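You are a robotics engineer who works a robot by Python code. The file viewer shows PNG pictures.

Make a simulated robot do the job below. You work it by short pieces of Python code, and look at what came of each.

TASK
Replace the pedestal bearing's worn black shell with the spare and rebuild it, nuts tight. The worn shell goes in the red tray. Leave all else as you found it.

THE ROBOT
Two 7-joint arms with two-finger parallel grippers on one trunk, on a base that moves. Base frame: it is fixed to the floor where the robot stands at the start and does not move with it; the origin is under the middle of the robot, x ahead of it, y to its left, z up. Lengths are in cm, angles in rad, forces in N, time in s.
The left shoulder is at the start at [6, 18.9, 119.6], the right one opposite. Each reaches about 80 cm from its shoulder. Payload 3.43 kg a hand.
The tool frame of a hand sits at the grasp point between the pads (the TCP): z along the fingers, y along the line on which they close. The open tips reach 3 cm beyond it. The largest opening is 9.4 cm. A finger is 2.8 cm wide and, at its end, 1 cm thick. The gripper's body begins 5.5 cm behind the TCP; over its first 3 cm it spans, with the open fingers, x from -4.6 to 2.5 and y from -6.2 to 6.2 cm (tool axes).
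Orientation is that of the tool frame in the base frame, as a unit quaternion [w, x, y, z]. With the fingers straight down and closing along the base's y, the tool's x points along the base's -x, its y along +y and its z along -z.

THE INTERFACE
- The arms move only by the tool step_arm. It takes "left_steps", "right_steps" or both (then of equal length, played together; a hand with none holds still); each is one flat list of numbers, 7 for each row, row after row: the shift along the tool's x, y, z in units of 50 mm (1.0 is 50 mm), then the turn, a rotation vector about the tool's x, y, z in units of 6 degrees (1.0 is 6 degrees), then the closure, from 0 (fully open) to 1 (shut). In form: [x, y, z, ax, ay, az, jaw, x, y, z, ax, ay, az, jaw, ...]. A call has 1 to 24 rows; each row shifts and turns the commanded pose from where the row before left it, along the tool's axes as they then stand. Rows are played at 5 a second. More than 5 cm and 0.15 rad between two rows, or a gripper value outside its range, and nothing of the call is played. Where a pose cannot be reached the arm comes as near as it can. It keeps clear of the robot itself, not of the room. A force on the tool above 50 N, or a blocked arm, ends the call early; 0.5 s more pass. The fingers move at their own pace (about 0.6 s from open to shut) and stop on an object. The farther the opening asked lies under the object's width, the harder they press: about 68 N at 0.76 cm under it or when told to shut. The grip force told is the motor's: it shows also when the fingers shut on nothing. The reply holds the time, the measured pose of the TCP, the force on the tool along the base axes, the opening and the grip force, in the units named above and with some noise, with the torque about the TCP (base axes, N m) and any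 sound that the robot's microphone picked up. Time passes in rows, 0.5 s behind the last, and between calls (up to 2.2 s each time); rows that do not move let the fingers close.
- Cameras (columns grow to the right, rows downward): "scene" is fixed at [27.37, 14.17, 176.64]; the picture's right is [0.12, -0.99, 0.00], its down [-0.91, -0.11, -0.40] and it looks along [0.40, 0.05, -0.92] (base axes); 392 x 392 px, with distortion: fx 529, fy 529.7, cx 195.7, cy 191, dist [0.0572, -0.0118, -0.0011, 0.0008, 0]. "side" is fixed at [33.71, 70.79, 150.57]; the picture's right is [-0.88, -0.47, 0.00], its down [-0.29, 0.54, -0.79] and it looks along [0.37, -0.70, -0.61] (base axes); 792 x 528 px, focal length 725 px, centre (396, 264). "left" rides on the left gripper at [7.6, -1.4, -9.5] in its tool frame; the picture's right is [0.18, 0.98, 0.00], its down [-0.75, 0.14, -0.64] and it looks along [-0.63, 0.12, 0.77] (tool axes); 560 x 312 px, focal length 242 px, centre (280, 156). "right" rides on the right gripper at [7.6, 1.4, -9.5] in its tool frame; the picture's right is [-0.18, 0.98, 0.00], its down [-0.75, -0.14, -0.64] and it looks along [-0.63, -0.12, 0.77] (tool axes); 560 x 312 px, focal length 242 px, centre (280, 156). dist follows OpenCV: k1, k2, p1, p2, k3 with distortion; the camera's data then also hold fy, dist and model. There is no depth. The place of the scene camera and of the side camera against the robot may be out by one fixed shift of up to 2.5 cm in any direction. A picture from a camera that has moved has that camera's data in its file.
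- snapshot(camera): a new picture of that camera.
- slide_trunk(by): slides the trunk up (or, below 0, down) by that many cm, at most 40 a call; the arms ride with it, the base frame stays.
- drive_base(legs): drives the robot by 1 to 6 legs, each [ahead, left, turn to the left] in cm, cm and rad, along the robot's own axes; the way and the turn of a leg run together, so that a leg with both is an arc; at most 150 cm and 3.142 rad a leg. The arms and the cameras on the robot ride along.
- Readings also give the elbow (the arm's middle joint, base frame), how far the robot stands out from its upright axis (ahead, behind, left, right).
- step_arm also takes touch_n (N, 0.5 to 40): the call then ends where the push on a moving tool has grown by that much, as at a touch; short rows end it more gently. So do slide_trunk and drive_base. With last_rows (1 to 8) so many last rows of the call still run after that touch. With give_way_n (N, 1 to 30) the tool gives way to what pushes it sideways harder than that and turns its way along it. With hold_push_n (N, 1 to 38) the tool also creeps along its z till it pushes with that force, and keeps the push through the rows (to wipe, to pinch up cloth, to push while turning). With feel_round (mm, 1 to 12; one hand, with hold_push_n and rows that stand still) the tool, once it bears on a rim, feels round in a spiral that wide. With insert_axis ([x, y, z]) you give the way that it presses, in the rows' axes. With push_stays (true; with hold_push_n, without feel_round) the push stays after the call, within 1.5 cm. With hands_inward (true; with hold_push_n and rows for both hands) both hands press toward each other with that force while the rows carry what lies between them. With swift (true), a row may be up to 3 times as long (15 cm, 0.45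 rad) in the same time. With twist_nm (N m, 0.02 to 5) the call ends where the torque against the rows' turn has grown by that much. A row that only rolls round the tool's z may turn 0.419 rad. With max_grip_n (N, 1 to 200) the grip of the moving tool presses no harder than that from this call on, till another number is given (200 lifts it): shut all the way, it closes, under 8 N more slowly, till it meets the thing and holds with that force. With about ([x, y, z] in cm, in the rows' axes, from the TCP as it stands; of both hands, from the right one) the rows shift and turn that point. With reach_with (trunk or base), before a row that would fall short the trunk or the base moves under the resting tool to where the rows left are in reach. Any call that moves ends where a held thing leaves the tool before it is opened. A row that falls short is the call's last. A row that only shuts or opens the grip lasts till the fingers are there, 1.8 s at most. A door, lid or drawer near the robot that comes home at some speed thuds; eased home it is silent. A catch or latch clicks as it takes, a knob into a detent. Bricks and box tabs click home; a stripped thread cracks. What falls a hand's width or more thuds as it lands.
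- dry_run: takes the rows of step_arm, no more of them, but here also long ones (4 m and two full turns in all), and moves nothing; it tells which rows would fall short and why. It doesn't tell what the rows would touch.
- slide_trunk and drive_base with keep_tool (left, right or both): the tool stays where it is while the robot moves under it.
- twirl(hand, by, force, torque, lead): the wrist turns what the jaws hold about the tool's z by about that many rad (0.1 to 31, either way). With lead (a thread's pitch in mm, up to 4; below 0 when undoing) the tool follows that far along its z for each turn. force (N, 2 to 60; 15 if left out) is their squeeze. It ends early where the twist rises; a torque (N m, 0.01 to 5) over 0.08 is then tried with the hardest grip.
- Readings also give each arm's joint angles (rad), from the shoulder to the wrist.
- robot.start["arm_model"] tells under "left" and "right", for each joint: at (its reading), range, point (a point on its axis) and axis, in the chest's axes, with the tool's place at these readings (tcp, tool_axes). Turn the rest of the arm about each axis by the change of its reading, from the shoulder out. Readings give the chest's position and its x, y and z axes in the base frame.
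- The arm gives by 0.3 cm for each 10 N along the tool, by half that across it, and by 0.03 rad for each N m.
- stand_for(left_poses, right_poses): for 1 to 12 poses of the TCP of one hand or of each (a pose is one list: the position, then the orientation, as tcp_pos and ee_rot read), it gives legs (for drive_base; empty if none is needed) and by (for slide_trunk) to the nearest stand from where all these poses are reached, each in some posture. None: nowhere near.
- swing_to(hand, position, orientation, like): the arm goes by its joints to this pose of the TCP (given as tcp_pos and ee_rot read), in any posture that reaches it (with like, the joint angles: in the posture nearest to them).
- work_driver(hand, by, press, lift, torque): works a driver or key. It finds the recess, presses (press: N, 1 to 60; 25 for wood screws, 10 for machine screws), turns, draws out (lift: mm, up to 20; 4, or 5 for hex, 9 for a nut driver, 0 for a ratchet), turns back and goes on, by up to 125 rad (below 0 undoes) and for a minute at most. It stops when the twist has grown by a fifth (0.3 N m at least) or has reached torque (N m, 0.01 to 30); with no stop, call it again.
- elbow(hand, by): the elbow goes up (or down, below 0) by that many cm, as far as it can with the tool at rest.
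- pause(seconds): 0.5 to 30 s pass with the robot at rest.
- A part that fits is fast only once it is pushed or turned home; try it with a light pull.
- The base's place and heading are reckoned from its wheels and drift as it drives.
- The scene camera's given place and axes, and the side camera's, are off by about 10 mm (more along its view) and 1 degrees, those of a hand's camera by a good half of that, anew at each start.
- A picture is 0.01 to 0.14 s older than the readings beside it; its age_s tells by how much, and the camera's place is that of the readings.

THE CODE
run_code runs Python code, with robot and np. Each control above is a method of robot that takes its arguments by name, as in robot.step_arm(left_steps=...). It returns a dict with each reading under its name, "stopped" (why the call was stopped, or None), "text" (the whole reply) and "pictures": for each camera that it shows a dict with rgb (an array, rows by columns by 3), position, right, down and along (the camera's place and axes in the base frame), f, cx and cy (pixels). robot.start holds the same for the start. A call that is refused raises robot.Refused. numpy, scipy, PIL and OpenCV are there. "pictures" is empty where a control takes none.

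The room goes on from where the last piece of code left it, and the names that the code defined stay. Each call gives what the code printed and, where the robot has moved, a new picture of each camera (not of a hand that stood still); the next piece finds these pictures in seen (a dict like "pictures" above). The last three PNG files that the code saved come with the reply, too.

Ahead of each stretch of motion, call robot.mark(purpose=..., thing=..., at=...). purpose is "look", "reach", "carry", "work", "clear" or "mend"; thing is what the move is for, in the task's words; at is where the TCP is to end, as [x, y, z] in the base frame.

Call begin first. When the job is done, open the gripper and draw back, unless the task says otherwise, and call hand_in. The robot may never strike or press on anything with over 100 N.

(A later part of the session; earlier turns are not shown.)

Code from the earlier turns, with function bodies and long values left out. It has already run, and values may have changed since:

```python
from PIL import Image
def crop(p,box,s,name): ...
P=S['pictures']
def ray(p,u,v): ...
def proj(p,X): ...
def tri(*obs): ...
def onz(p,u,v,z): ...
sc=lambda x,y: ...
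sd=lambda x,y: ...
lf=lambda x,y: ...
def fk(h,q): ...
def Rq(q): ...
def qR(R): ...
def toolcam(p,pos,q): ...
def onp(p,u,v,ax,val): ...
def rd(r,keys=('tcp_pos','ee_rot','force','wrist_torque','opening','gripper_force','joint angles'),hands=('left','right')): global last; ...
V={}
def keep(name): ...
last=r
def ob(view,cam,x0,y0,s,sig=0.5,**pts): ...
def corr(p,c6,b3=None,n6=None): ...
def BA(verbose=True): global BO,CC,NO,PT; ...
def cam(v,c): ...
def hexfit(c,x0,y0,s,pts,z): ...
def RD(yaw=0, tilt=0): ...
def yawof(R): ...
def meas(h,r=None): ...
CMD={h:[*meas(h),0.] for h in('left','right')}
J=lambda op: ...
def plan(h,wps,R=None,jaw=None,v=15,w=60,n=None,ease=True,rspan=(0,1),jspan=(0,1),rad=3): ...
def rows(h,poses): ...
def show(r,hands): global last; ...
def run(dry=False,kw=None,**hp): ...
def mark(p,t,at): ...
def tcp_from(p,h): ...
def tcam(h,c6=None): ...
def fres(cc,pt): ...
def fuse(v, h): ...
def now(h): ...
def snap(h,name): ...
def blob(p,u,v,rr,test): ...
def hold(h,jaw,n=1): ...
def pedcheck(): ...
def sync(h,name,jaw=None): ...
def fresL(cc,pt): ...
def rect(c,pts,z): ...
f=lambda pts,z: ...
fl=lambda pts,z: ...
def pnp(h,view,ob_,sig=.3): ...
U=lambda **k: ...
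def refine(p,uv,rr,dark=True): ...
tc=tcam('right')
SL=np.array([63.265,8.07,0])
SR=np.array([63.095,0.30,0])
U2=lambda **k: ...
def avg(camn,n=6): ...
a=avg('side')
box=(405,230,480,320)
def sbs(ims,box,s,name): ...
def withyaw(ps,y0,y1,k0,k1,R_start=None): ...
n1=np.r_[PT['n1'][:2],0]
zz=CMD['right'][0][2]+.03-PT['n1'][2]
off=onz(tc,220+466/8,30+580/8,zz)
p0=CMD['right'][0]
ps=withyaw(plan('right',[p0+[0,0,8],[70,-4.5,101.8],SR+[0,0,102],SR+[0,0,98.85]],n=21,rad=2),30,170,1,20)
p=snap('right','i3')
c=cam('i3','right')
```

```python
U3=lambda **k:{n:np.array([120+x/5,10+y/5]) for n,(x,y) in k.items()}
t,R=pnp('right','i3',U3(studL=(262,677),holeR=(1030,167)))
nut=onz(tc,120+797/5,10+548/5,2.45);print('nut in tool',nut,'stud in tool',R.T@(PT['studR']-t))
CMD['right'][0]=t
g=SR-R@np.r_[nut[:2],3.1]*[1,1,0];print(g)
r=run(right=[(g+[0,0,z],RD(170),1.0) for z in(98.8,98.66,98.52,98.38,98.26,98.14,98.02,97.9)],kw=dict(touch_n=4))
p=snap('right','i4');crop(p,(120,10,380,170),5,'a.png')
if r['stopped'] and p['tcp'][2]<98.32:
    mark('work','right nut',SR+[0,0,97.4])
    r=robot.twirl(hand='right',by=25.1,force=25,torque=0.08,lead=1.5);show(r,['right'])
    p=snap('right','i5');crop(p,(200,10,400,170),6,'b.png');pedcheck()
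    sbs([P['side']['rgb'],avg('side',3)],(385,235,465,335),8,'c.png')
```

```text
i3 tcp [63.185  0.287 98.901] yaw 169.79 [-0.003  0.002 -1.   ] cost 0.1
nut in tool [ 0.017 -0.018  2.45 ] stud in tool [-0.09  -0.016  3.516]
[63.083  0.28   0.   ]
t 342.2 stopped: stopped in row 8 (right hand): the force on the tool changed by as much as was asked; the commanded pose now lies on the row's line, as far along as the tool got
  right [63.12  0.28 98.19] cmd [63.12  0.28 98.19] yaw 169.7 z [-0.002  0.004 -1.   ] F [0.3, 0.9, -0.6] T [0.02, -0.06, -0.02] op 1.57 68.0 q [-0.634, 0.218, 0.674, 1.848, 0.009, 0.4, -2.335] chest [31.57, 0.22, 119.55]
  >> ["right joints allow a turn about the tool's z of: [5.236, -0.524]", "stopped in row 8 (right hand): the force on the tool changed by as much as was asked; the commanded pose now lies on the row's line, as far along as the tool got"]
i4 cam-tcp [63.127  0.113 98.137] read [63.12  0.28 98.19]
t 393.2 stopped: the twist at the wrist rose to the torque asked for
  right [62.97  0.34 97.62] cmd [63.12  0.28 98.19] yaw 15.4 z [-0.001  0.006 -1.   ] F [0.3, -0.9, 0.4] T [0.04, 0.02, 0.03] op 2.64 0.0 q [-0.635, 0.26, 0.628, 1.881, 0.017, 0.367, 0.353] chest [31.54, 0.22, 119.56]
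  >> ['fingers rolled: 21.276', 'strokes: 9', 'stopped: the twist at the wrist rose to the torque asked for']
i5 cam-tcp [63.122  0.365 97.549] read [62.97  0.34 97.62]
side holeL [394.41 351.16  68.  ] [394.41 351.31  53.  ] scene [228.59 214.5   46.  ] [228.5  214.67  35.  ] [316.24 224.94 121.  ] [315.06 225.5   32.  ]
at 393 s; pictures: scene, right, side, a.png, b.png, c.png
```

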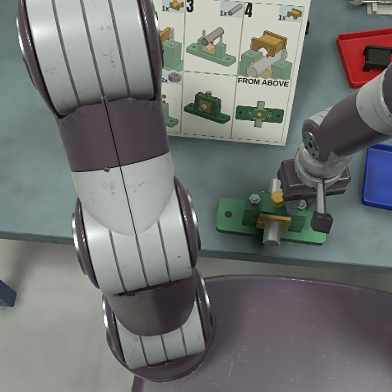

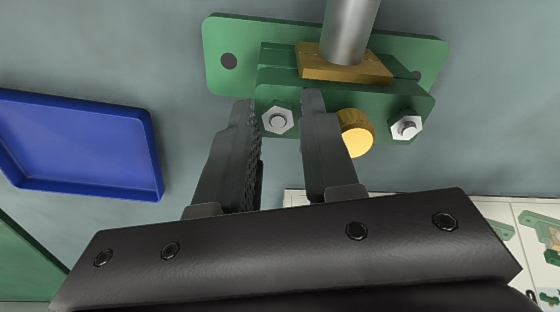

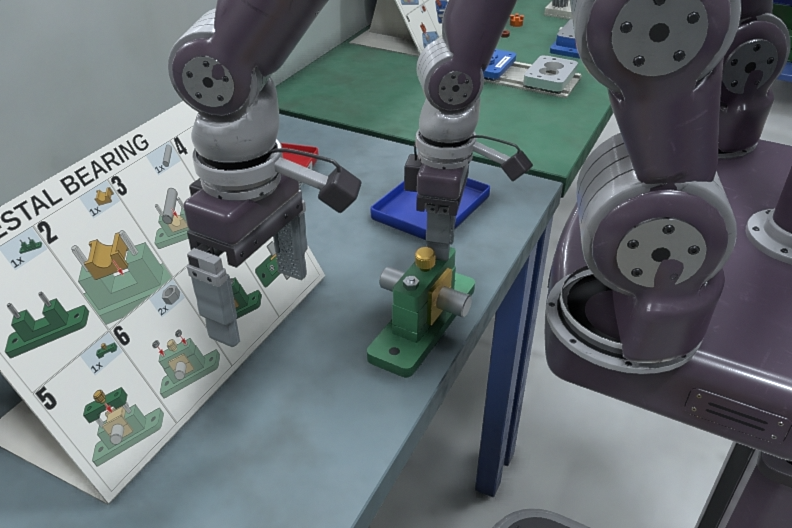

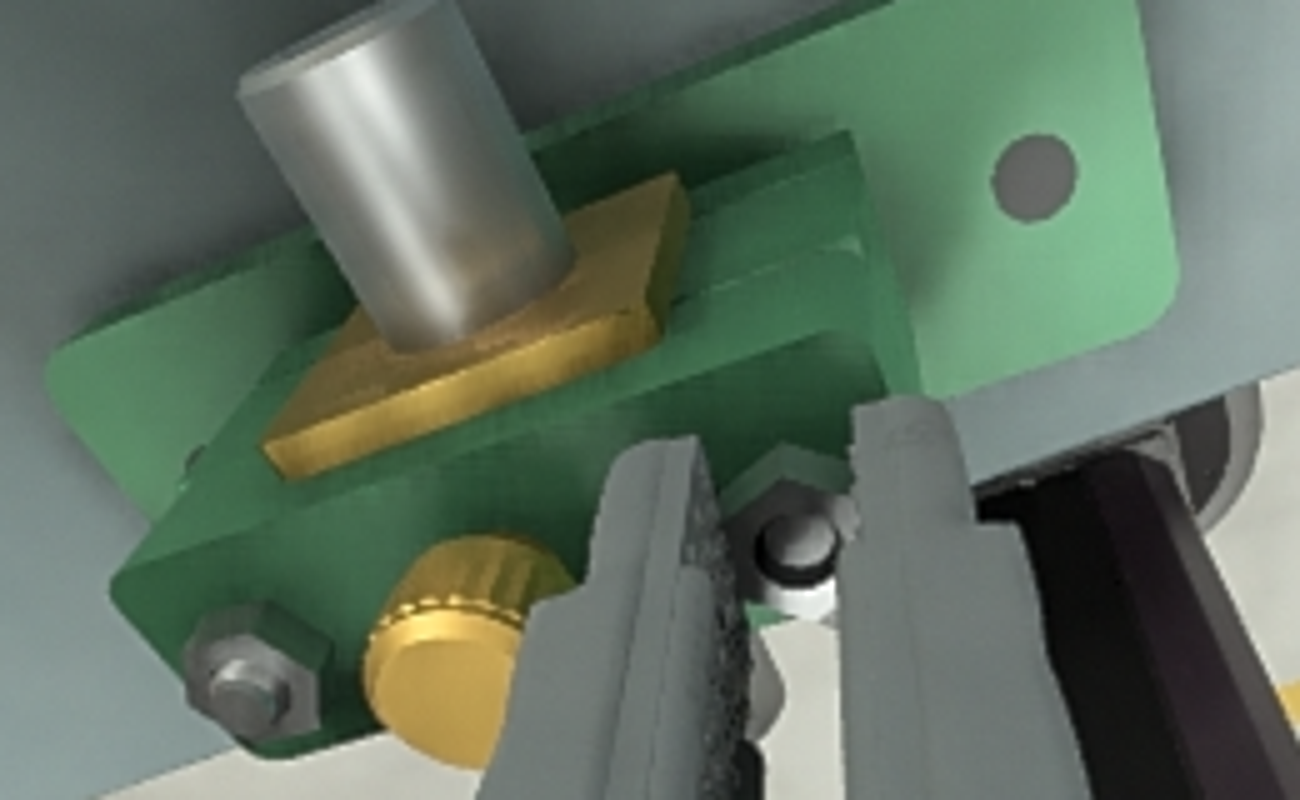

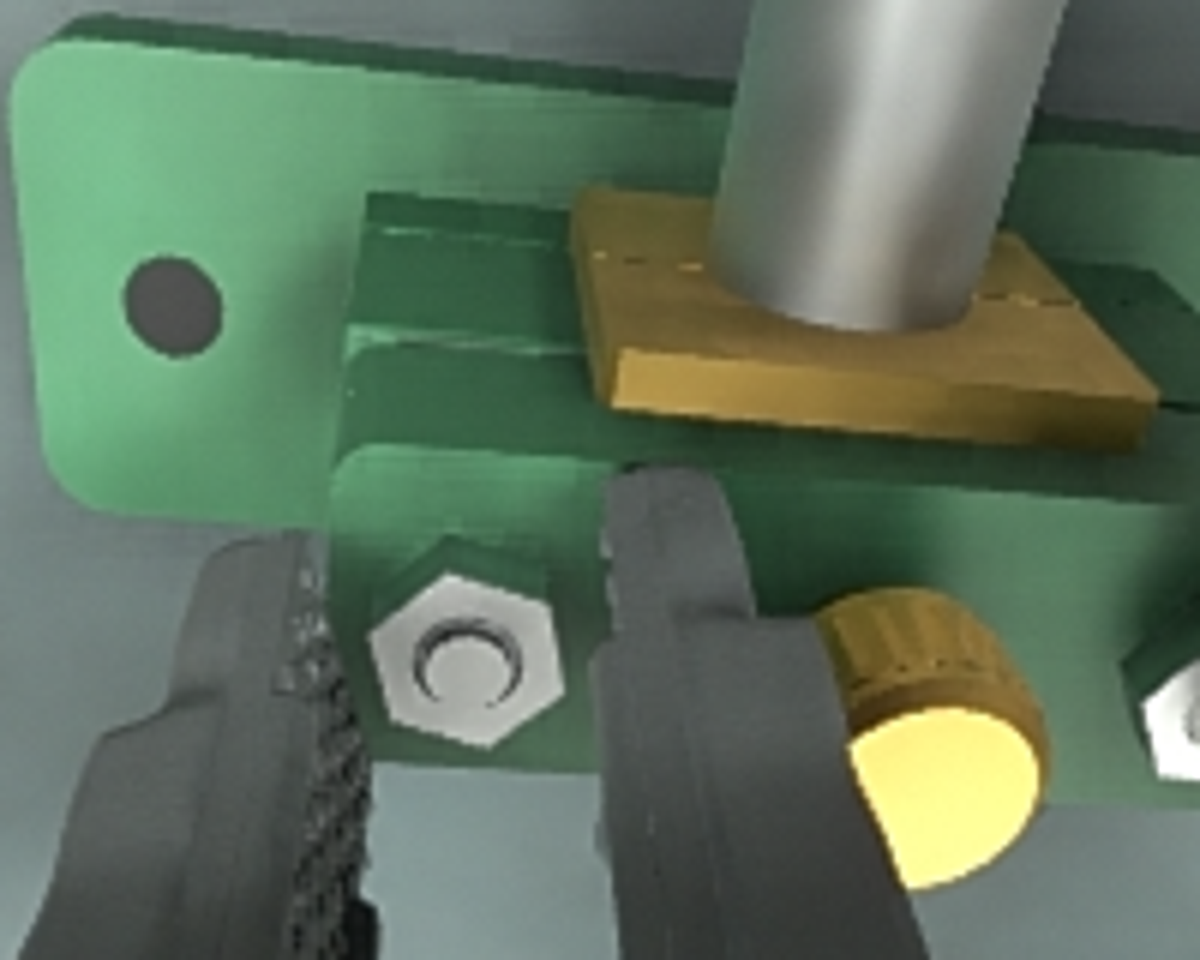

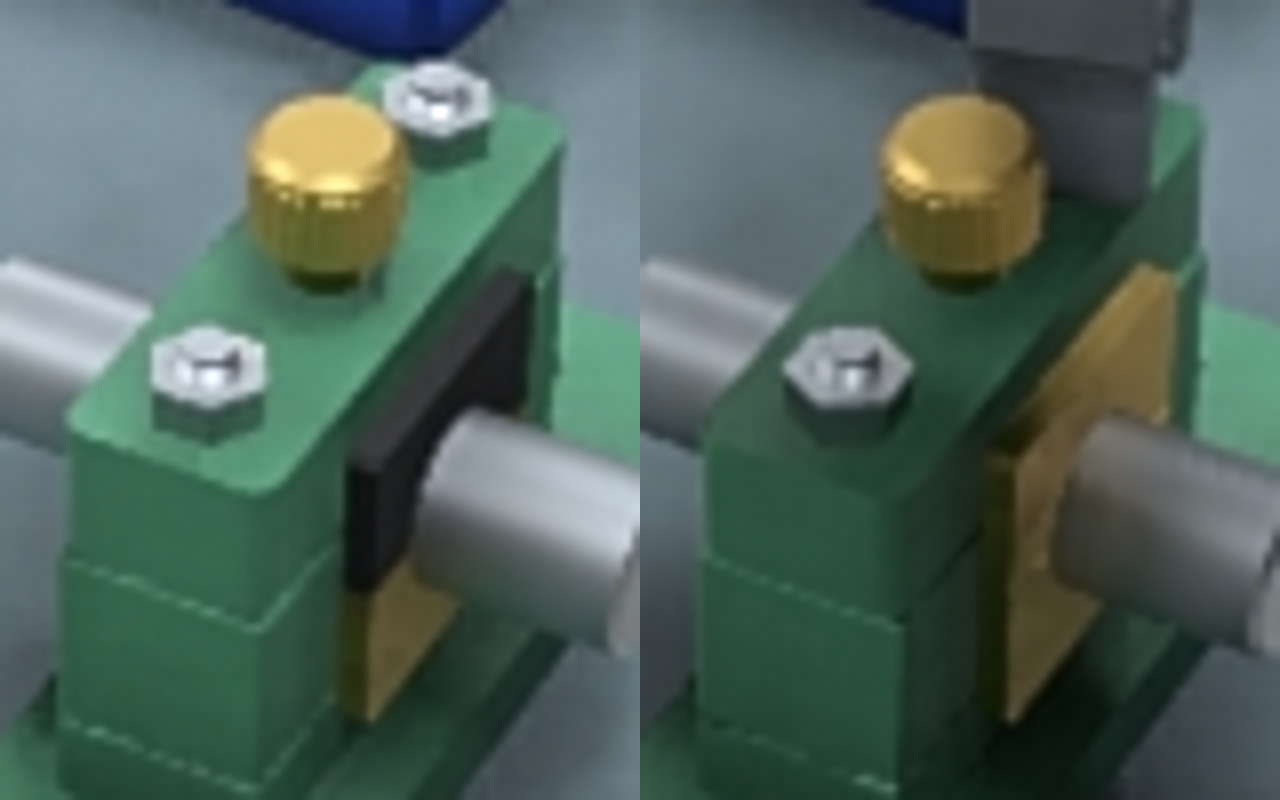

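```python
p=V['i5']['pics']['right'];a=avg('right',4);crop(a,(240,25,450,165),6,'a.png')
U4=lambda **k:{n:np.array([200+x/6,10+y/6]) for n,(x,y) in k.items()}
t,R=pnp('right','i5',U4(holeR=(173,307),studR=(468,672),pNR=(348,324)))
for n,X in dict(vNR=PT['vNR'],vNL=PT['vNL'],vNRup=PT['vNR']+[0,0,.2],vNLup=PT['vNL']+[0,0,.2],knob=PT['knob'],studL=PT['studL'],nutL=PT['nutL'],nutR=PT['nutR']).items():print(n,(proj(tc,R.T@(X-t))-[240,25])*6)
```

```text
i5 tcp [63.051  0.408 97.646] yaw 15.34 [-0.002  0.005 -1.   ] cost 2.1
vNR [363.854 253.111]
vNL [917.594 307.917]
vNRup [365.335 260.833]
vNLup [925.029 316.067]
knob [663.032 702.162]
studL [1016.156  643.376]
nutL [998.441 619.437]
nutR [222.682 558.738]
at 393 s; pictures: a.png
```

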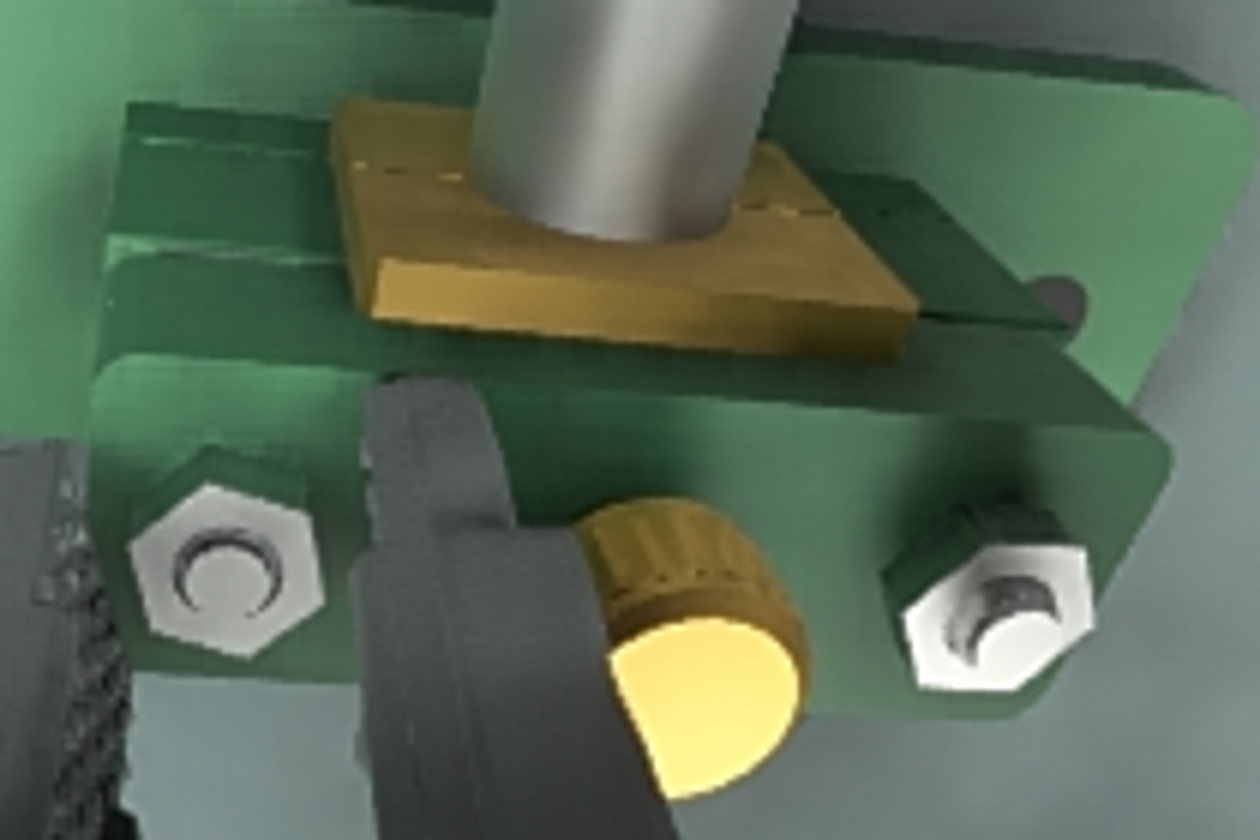

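```python
CMD['right'][0]=t;CMD['right'][1]=R;CMD['right'][2]=J(2.64)
r=run(right=plan('right',[SR+[0,0,97.68]],RD(15.4),n=1))
r=robot.twirl(hand='right',by=16,force=25,torque=0.4,lead=1.5);show(r,['right'])
p=snap('right','i6');crop(p,(160,10,440,170),5,'b.png');pedcheck()
sbs([P['side']['rgb'],avg('side',3)],(385,235,465,335),8,'c.png')
```

```text
t 393.6 stopped: None
  right [63.17  0.26 97.68] cmd [63.095  0.3   97.68 ] yaw 15.4 z [-0.003  0.006 -1.   ] F [-0.4, -0.5, 0.0] T [0.04, 0.02, -0.01] op 2.64 0.0 q [-0.63, 0.258, 0.628, 1.883, 0.019, 0.367, 0.346] chest [31.58, 0.2, 119.55]
  >> ["right joints allow a turn about the tool's z of: [2.618, -3.316]"]
t 430.9 stopped: it turns too hard, or the strokes slip, at about 0.37 N m
  right [63.04  0.2  97.62] cmd [63.095  0.3   97.68 ] yaw 20.0 z [-0.013 -0.008 -1.   ] F [0.2, 0.4, 0.0] T [-0.01, -0.02, -0.01] op 2.7 0.0 q [-0.634, 0.271, 0.63, 1.864, 0.005, 0.391, 0.279] chest [31.57, 0.21, 119.55]
  >> ['fingers rolled: 8.831', 'strokes: 7', 'stopped: it turns too hard, or the strokes slip, at about 0.37 N m']
i6 cam-tcp [63.196  0.274 97.543] read [63.04  0.2  97.62]
side holeL [394.32 351.05  71.  ] [394.41 351.31  53.  ] scene [228.75 214.5   48.  ] [228.5  214.67  35.  ] [317.45 224.64  78.  ] [315.06 225.5   32.  ]
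at 431 s; pictures: scene, right, side, b.png, c.png
```

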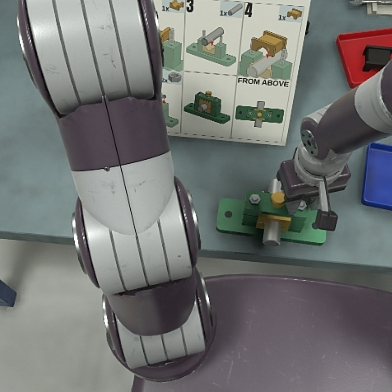

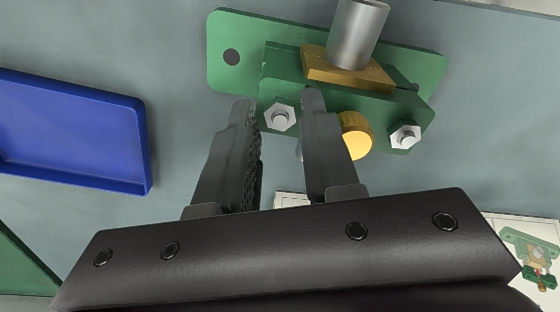

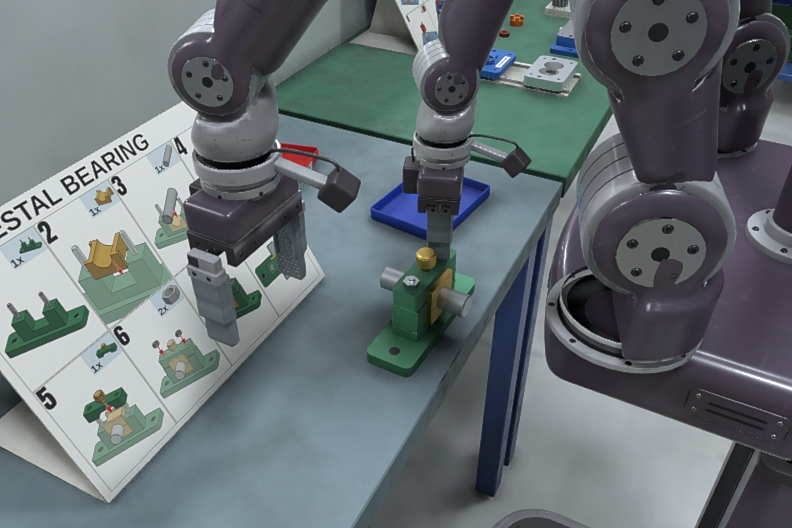

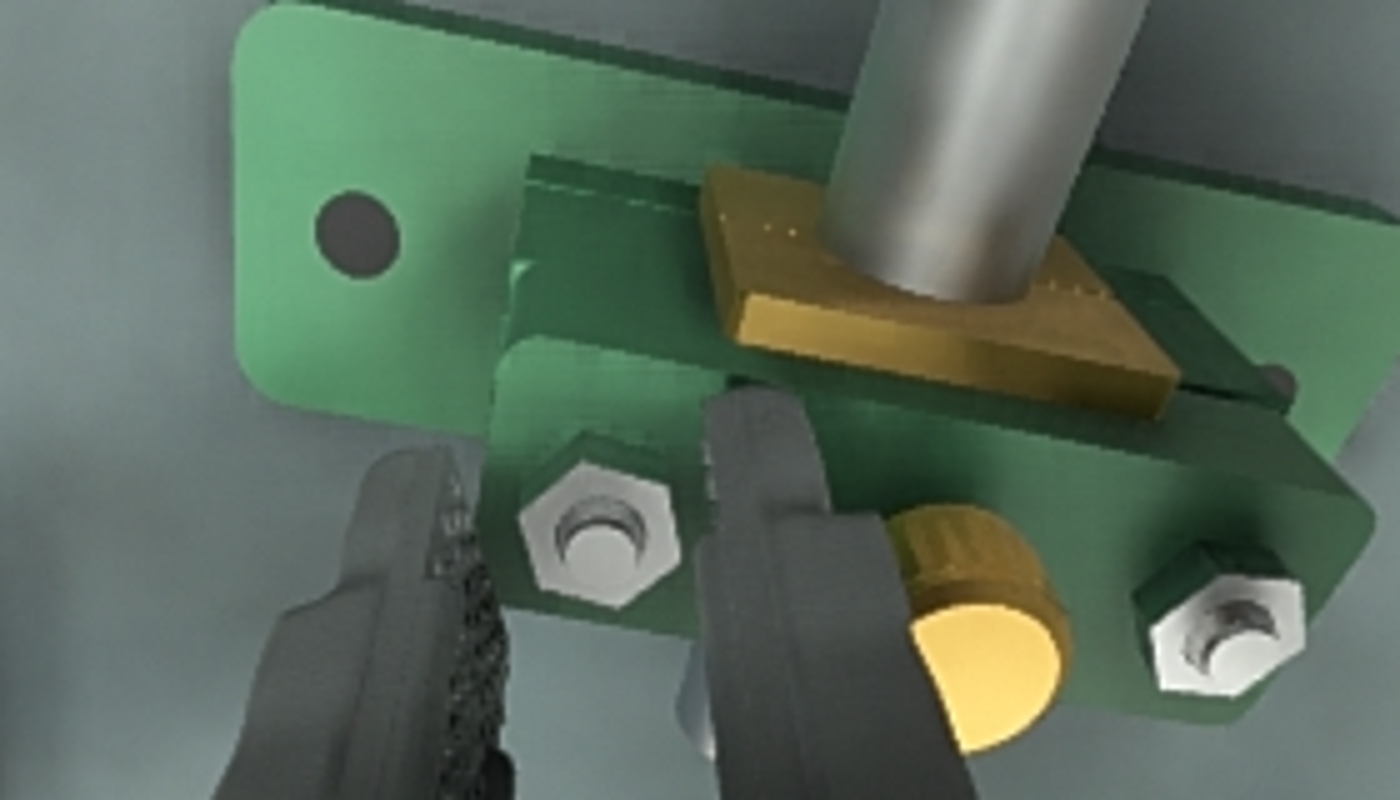

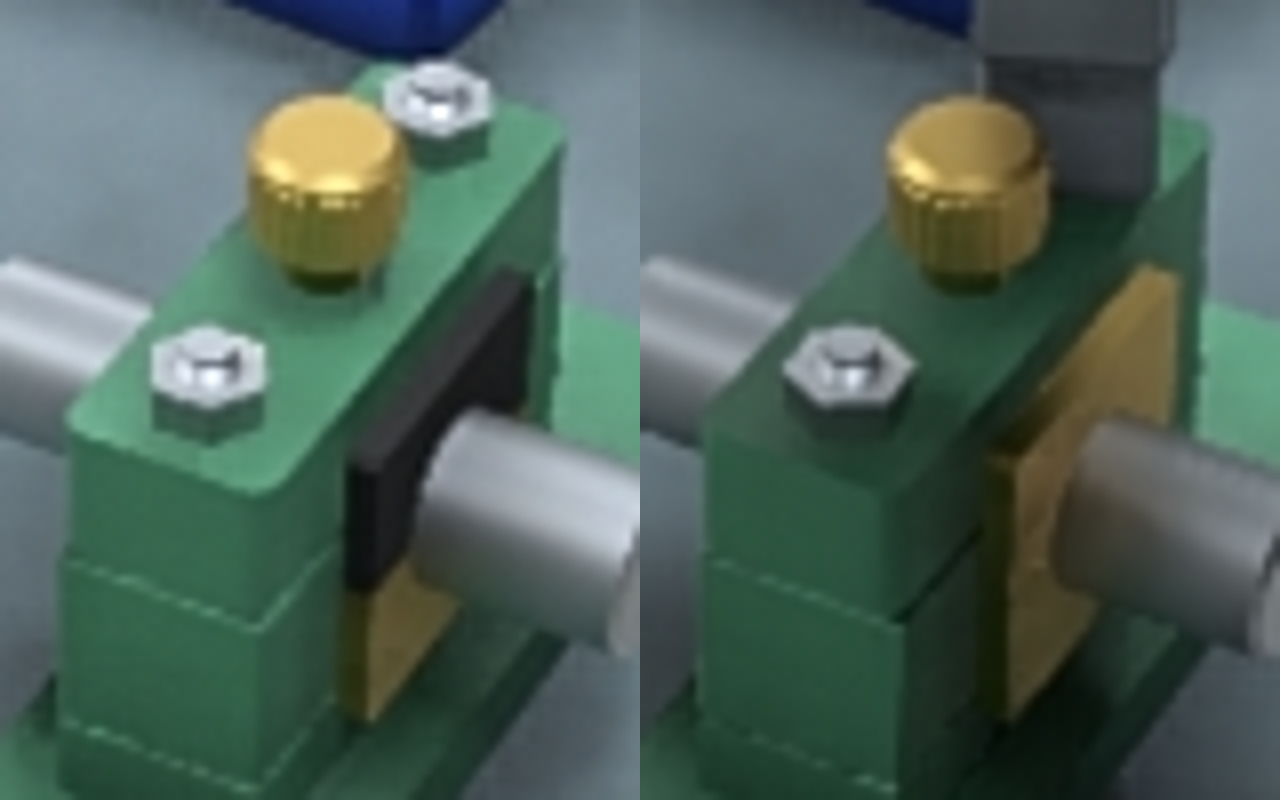

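```python
U5=lambda **k:{n:np.array([160+x/5,10+y/5]) for n,(x,y) in k.items()}
t,R=pnp('right','i6',U5(holeR=(357,234),studR=(602,554),studL=(1241,654)))
CMD['right'][0]=t;CMD['right'][1]=R;CMD['right'][2]=J(2.7)
mark('work','right nut',SR+[0,0,97.42])
ps=plan('right',[SR+[0,0,97.42]],RD(20),n=2,ease=False)
r=run(right=ps+[(ps[-1][0],ps[-1][1],1.0)])
yw=20
def turn(d,n,tw):
    global yw
    p0=CMD['right'][0].copy()
    r=run(right=[(p0-[0,0,0.15*d/360*k/n],RD(yw-d*k/n),1.0) for k in range(1,n+1)],kw=dict(twist_nm=tw))
    if r['stopped']: yw=yawof(meas('right')[1]);CMD['right'][0]=p0;CMD['right'][1]=RD(yw)
    else: yw-=d
    return r
r=turn(24,8,0.7)
p=snap('right','i7');crop(p,(160,10,440,170),5,'b.png');pedcheck()
```

```text
i6 tcp [63.2    0.312 97.603] yaw 20.08 [-0.012 -0.008 -1.   ] cost 1.5
t 432.0 stopped: None
  right [62.98  0.34 97.57] cmd [63.095  0.3   97.42 ] yaw 20.0 z [ 0.006  0.001 -1.   ] F [1.0, -1.2, 0.8] T [-0.02, -0.08, 0.0] op 1.56 68.1 q [-0.637, 0.262, 0.641, 1.874, -0.009, 0.36, 0.295] chest [31.57, 0.21, 119.55]
  >> ["right joints allow a turn about the tool's z of: [2.618, -3.142]"]
t 435.0 stopped: stopped in row 8 (right hand): the torque grew by the amount asked; the commanded pose is now the measured one
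  right [63.01  0.34 97.57] cmd [63.01  0.34 97.57] yaw -1.3 z [ 0.     0.004 -1.   ] F [-1.0, 2.0, 0.1] T [-0.18, 0.07, 0.03] op 1.56 68.0 q [-0.634, 0.264, 0.637, 1.873, 0.007, 0.367, 0.653] chest [31.57, 0.22, 119.55]
  >> ["right joints allow a turn about the tool's z of: [2.269, -3.665]", 'stopped in row 8 (right hand): the torque grew by the amount asked; the commanded pose is now the measured one']
i7 cam-tcp [63.194  0.295 97.485] read [63.01  0.34 97.57]
side holeL [394.37 351.06  68.  ] [394.41 351.31  53.  ] scene [228.87 214.39  46.  ] [228.5  214.67  35.  ] [313.41 224.56  65.  ] [315.06 225.5   32.  ]
at 435 s; pictures: scene, right, side, b.png
```

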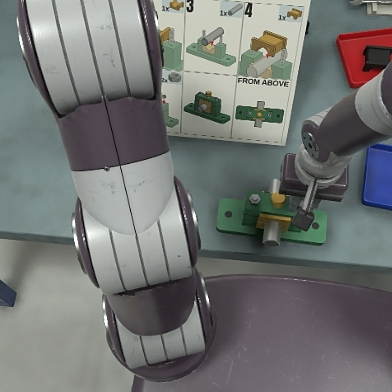

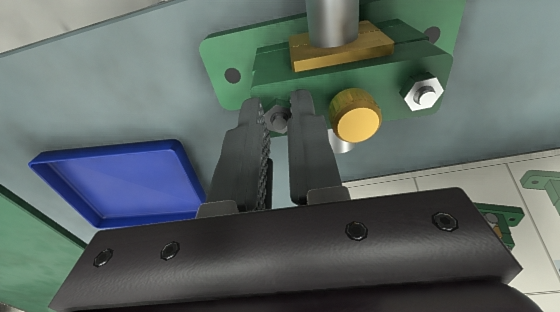

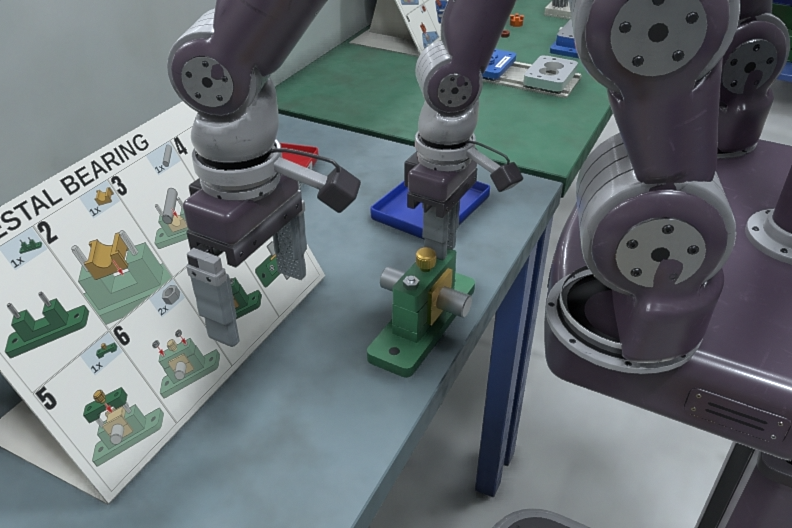

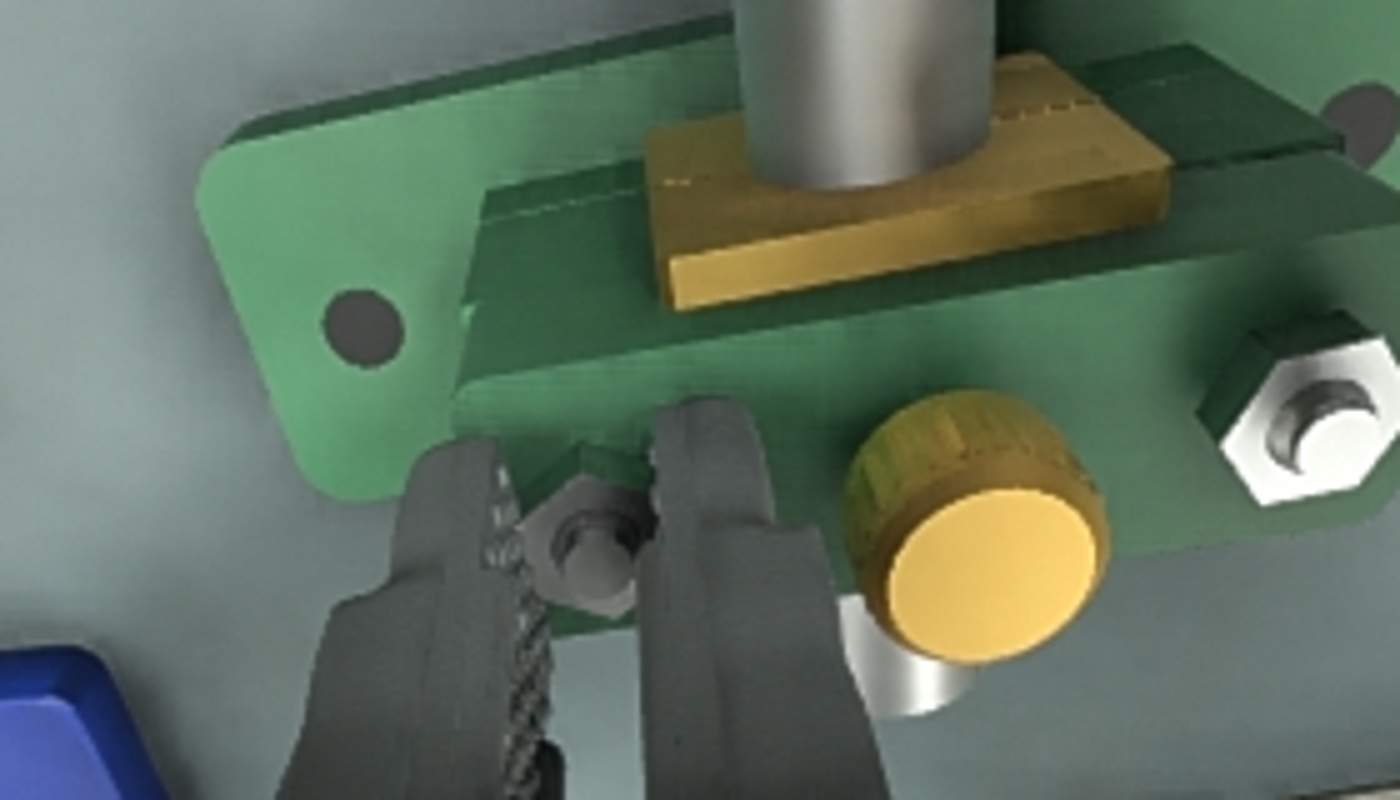

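```python
r=turn(6,6,0.9)
p=snap('right','i8');crop(p,(160,10,440,170),5,'b.png');pedcheck()
```

```text
t 437.3 stopped: None
  right [63.01  0.34 97.57] cmd [63.095  0.3   97.418] yaw -5.7 z [ 0.002 -0.    -1.   ] F [-0.6, 1.7, 0.1] T [0.16, -0.1, 0.65] op 1.57 67.8 q [-0.637, 0.264, 0.639, 1.873, -0.003, 0.365, 0.74] chest [31.57, 0.21, 119.55]
  >> ["right joints allow a turn about the tool's z of: [2.269, -3.665]"]
i8 cam-tcp [63.039  0.108 97.45 ] read [63.01  0.34 97.57]
side holeL [394.31 351.02  67.  ] [394.41 351.31  53.  ] scene [228.63 214.43  45.  ] [228.5  214.67  35.  ] [315.36 225.74  37.  ] [315.06 225.5   32.  ]
at 437 s; pictures: scene, right, side, b.png
```

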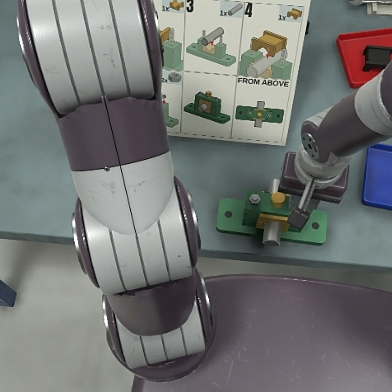

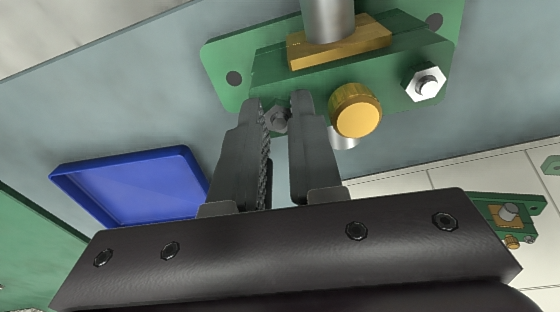

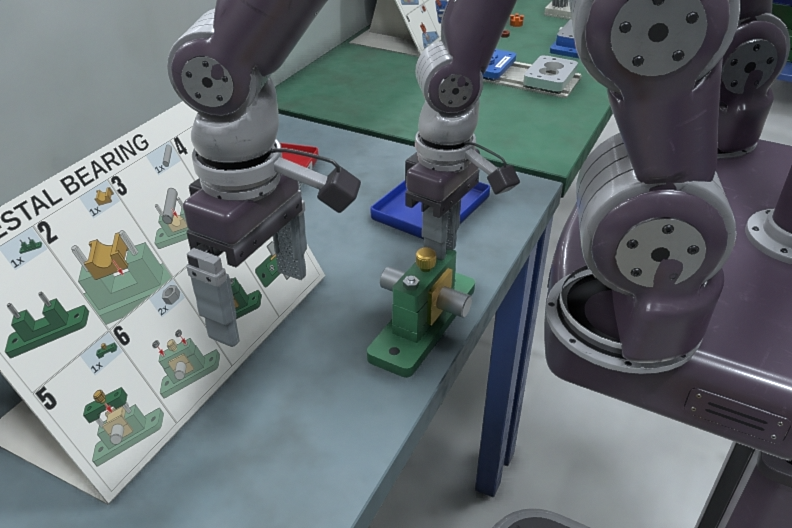

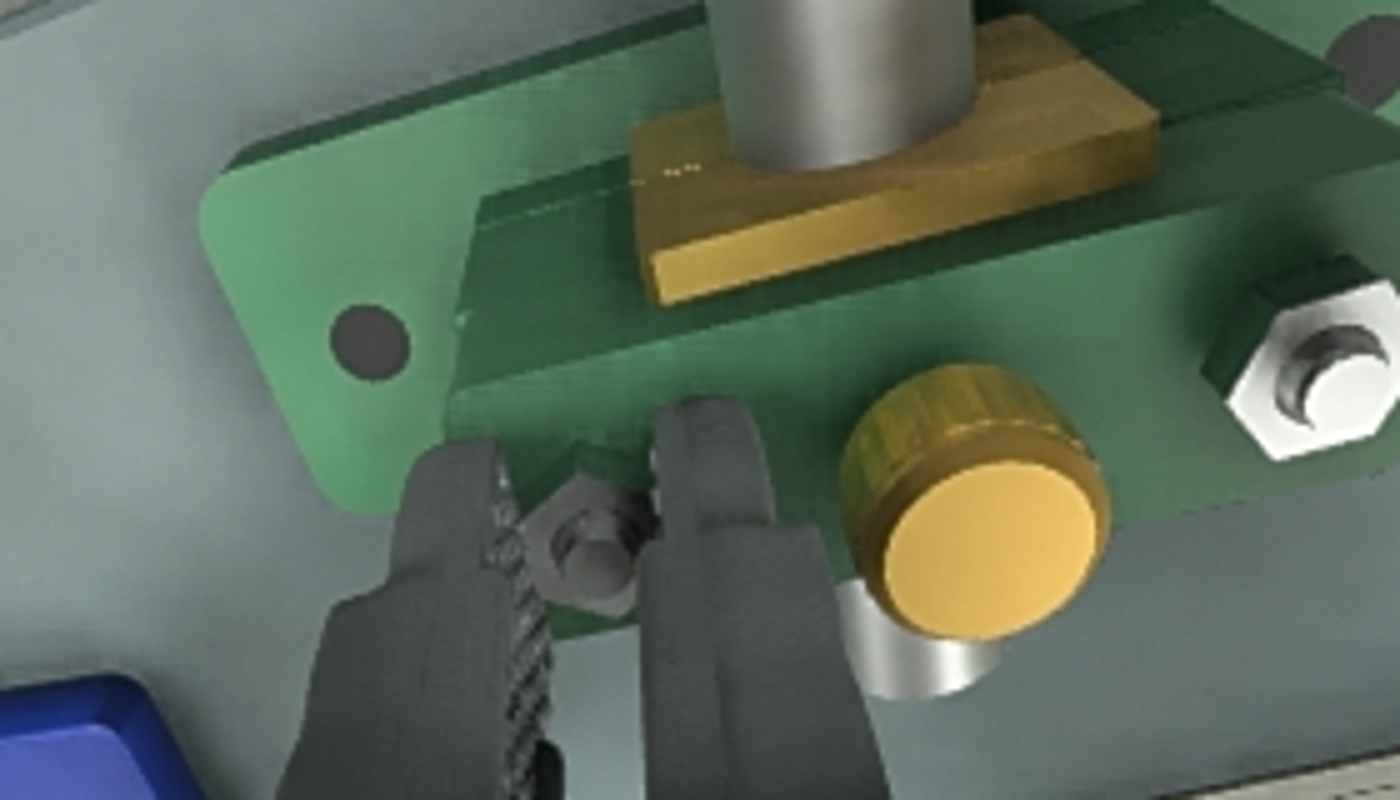

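```python
for i in range(5):
    T0=last['right_wrist_torque'][2]
    r=turn(12,5,max(0.15,1.1-T0))
    if r['stopped'] or r['right_wrist_torque'][2]>0.92 or r['right_opening']>1.68: break
p=snap('right','i9');crop(p,(160,10,440,170),5,'b.png');pedcheck()
```

```text
t 438.9 stopped: None
  right [63.    0.33 97.57] cmd [63.095  0.3   97.413] yaw -17.7 z [ 0.     0.002 -1.   ] F [1.0, 1.0, 0.1] T [0.01, -0.03, 0.74] op 1.72 67.8 q [-0.634, 0.264, 0.639, 1.874, 0.007, 0.361, 0.939] chest [31.56, 0.23, 119.55]
  >> ["right joints allow a turn about the tool's z of: [1.92, -3.84]"]
i9 cam-tcp [63.171  0.268 97.45 ] read [63.    0.33 97.57]
side holeL [394.2  351.05  69.  ] [394.41 351.31  53.  ] scene [228.63 214.43  45.  ] [228.5  214.67  35.  ] [315.32 225.82  38.  ] [315.06 225.5   32.  ]
at 439 s; pictures: scene, right, side, b.png
```

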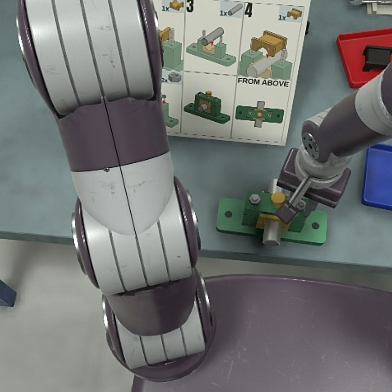

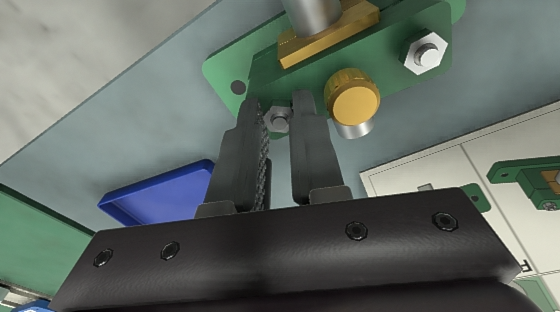

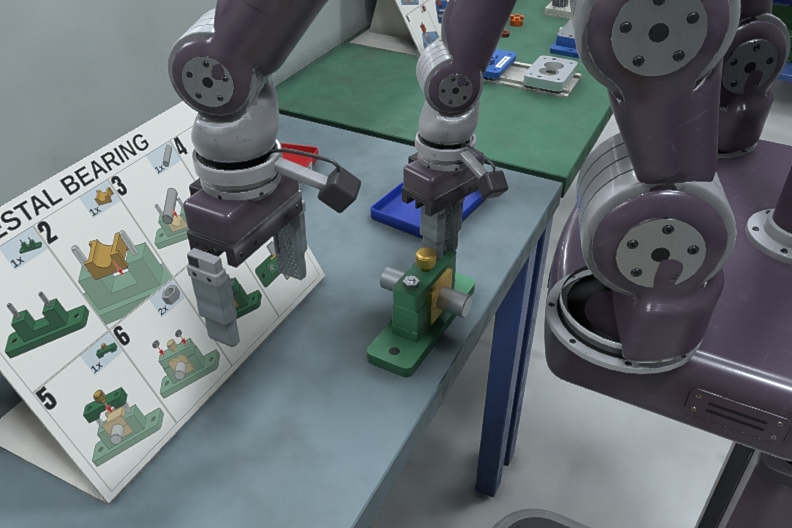

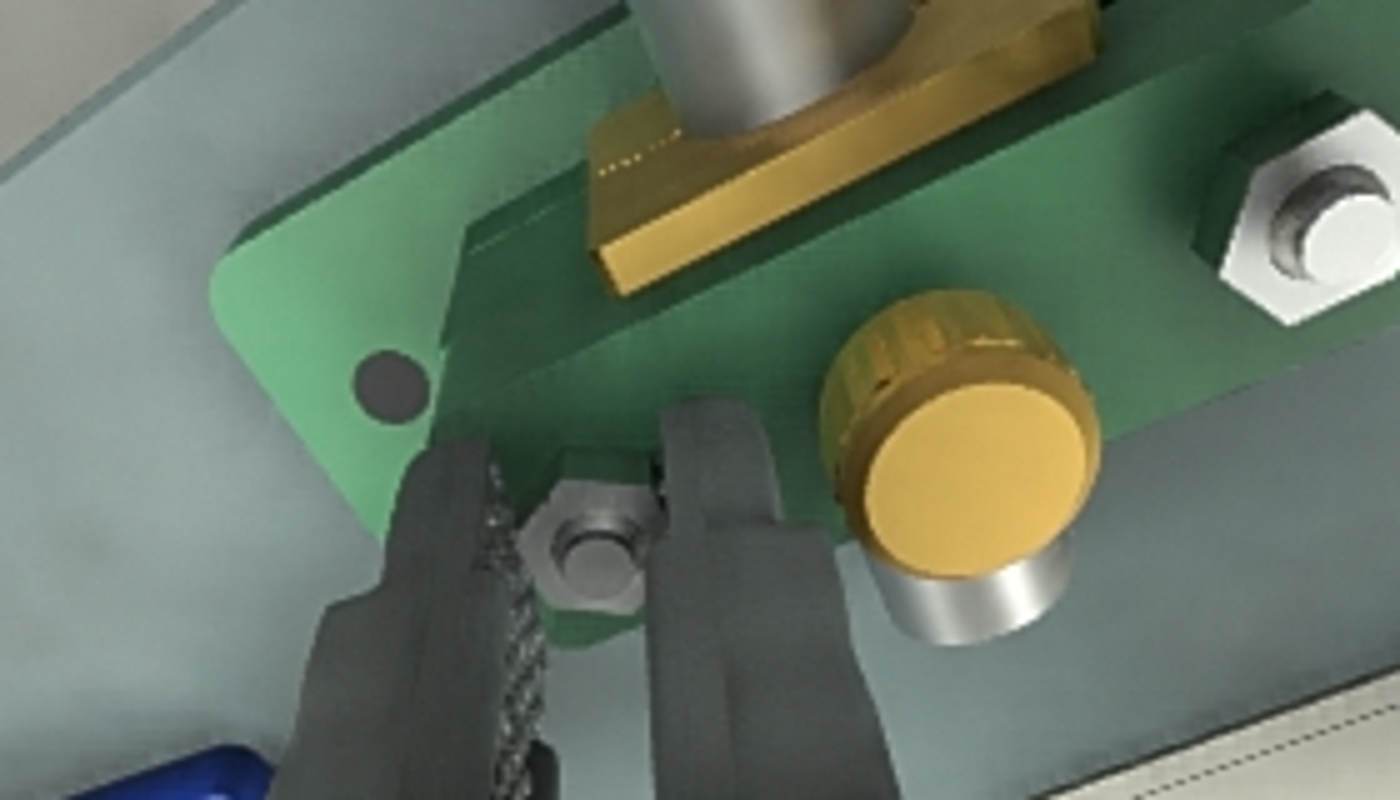

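```python
mark('clear','right nut',SR+[0,0,100.8])
r=run(right=hold('right',J(2.6),1))
p=snap('right','j1');V['j1']['pics']['right']['rgb']=avg('right',5)
sync('right','j1');p0=CMD['right'][0]
mark('reach','left nut',SL+[0,0,97.35])
r=run(right=plan('right',[p0+[0,0,4.2],SL+[0,0,101.7],SL+[0,0,99.3]],RD(-35.7),n=12,rad=1.3,rspan=(.1,.8)))
p=snap('right','j2');V['j2']['pics']['right']['rgb']=avg('right',5)
sbs([V['a3']['pics']['right']['rgb'],V['j1']['pics']['right']['rgb']],(255,92,305,142),14,'a.png')
crop(V['j2']['pics']['right'],(160,10,440,190),5,'b.png')
sbs([P['side']['rgb'],avg('side',3)],(385,235,465,335),8,'c.png')
```

```text
t 439.4 stopped: None
  right [63.07  0.21 97.3 ] cmd [63.095  0.3   97.413] yaw -18.8 z [-0.004  0.001 -1.   ] F [-0.3, -0.6, -0.2] T [0.0, -0.02, -0.02] op 2.6 0.1 q [-0.632, 0.265, 0.639, 1.873, 0.01, 0.363, 0.951] chest [31.58, 0.19, 119.55]
  >> ["right joints allow a turn about the tool's z of: [1.92, -3.84]"]
j1 cam-tcp [63.057  0.178 97.345] read [63.07  0.21 97.3 ]
t 442.2 stopped: None
  right [63.28  8.08 99.48] cmd [63.265  8.07  99.3  ] yaw -36.1 z [ 0.003 -0.003 -1.   ] F [1.0, 0.2, 0.8] T [0.01, 0.01, 0.0] op 2.6 0.0 q [-0.806, 0.365, 0.534, 1.703, -0.007, 0.539, 1.445] chest [31.58, 0.24, 119.55]
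  >> ["right joints allow a turn about the tool's z of: [1.571, -4.363]"]
j2 cam-tcp [63.348  8.249 99.455] read [63.28  8.08 99.48]
at 442 s; pictures: scene, right, side, a.png, b.png, c.png
```

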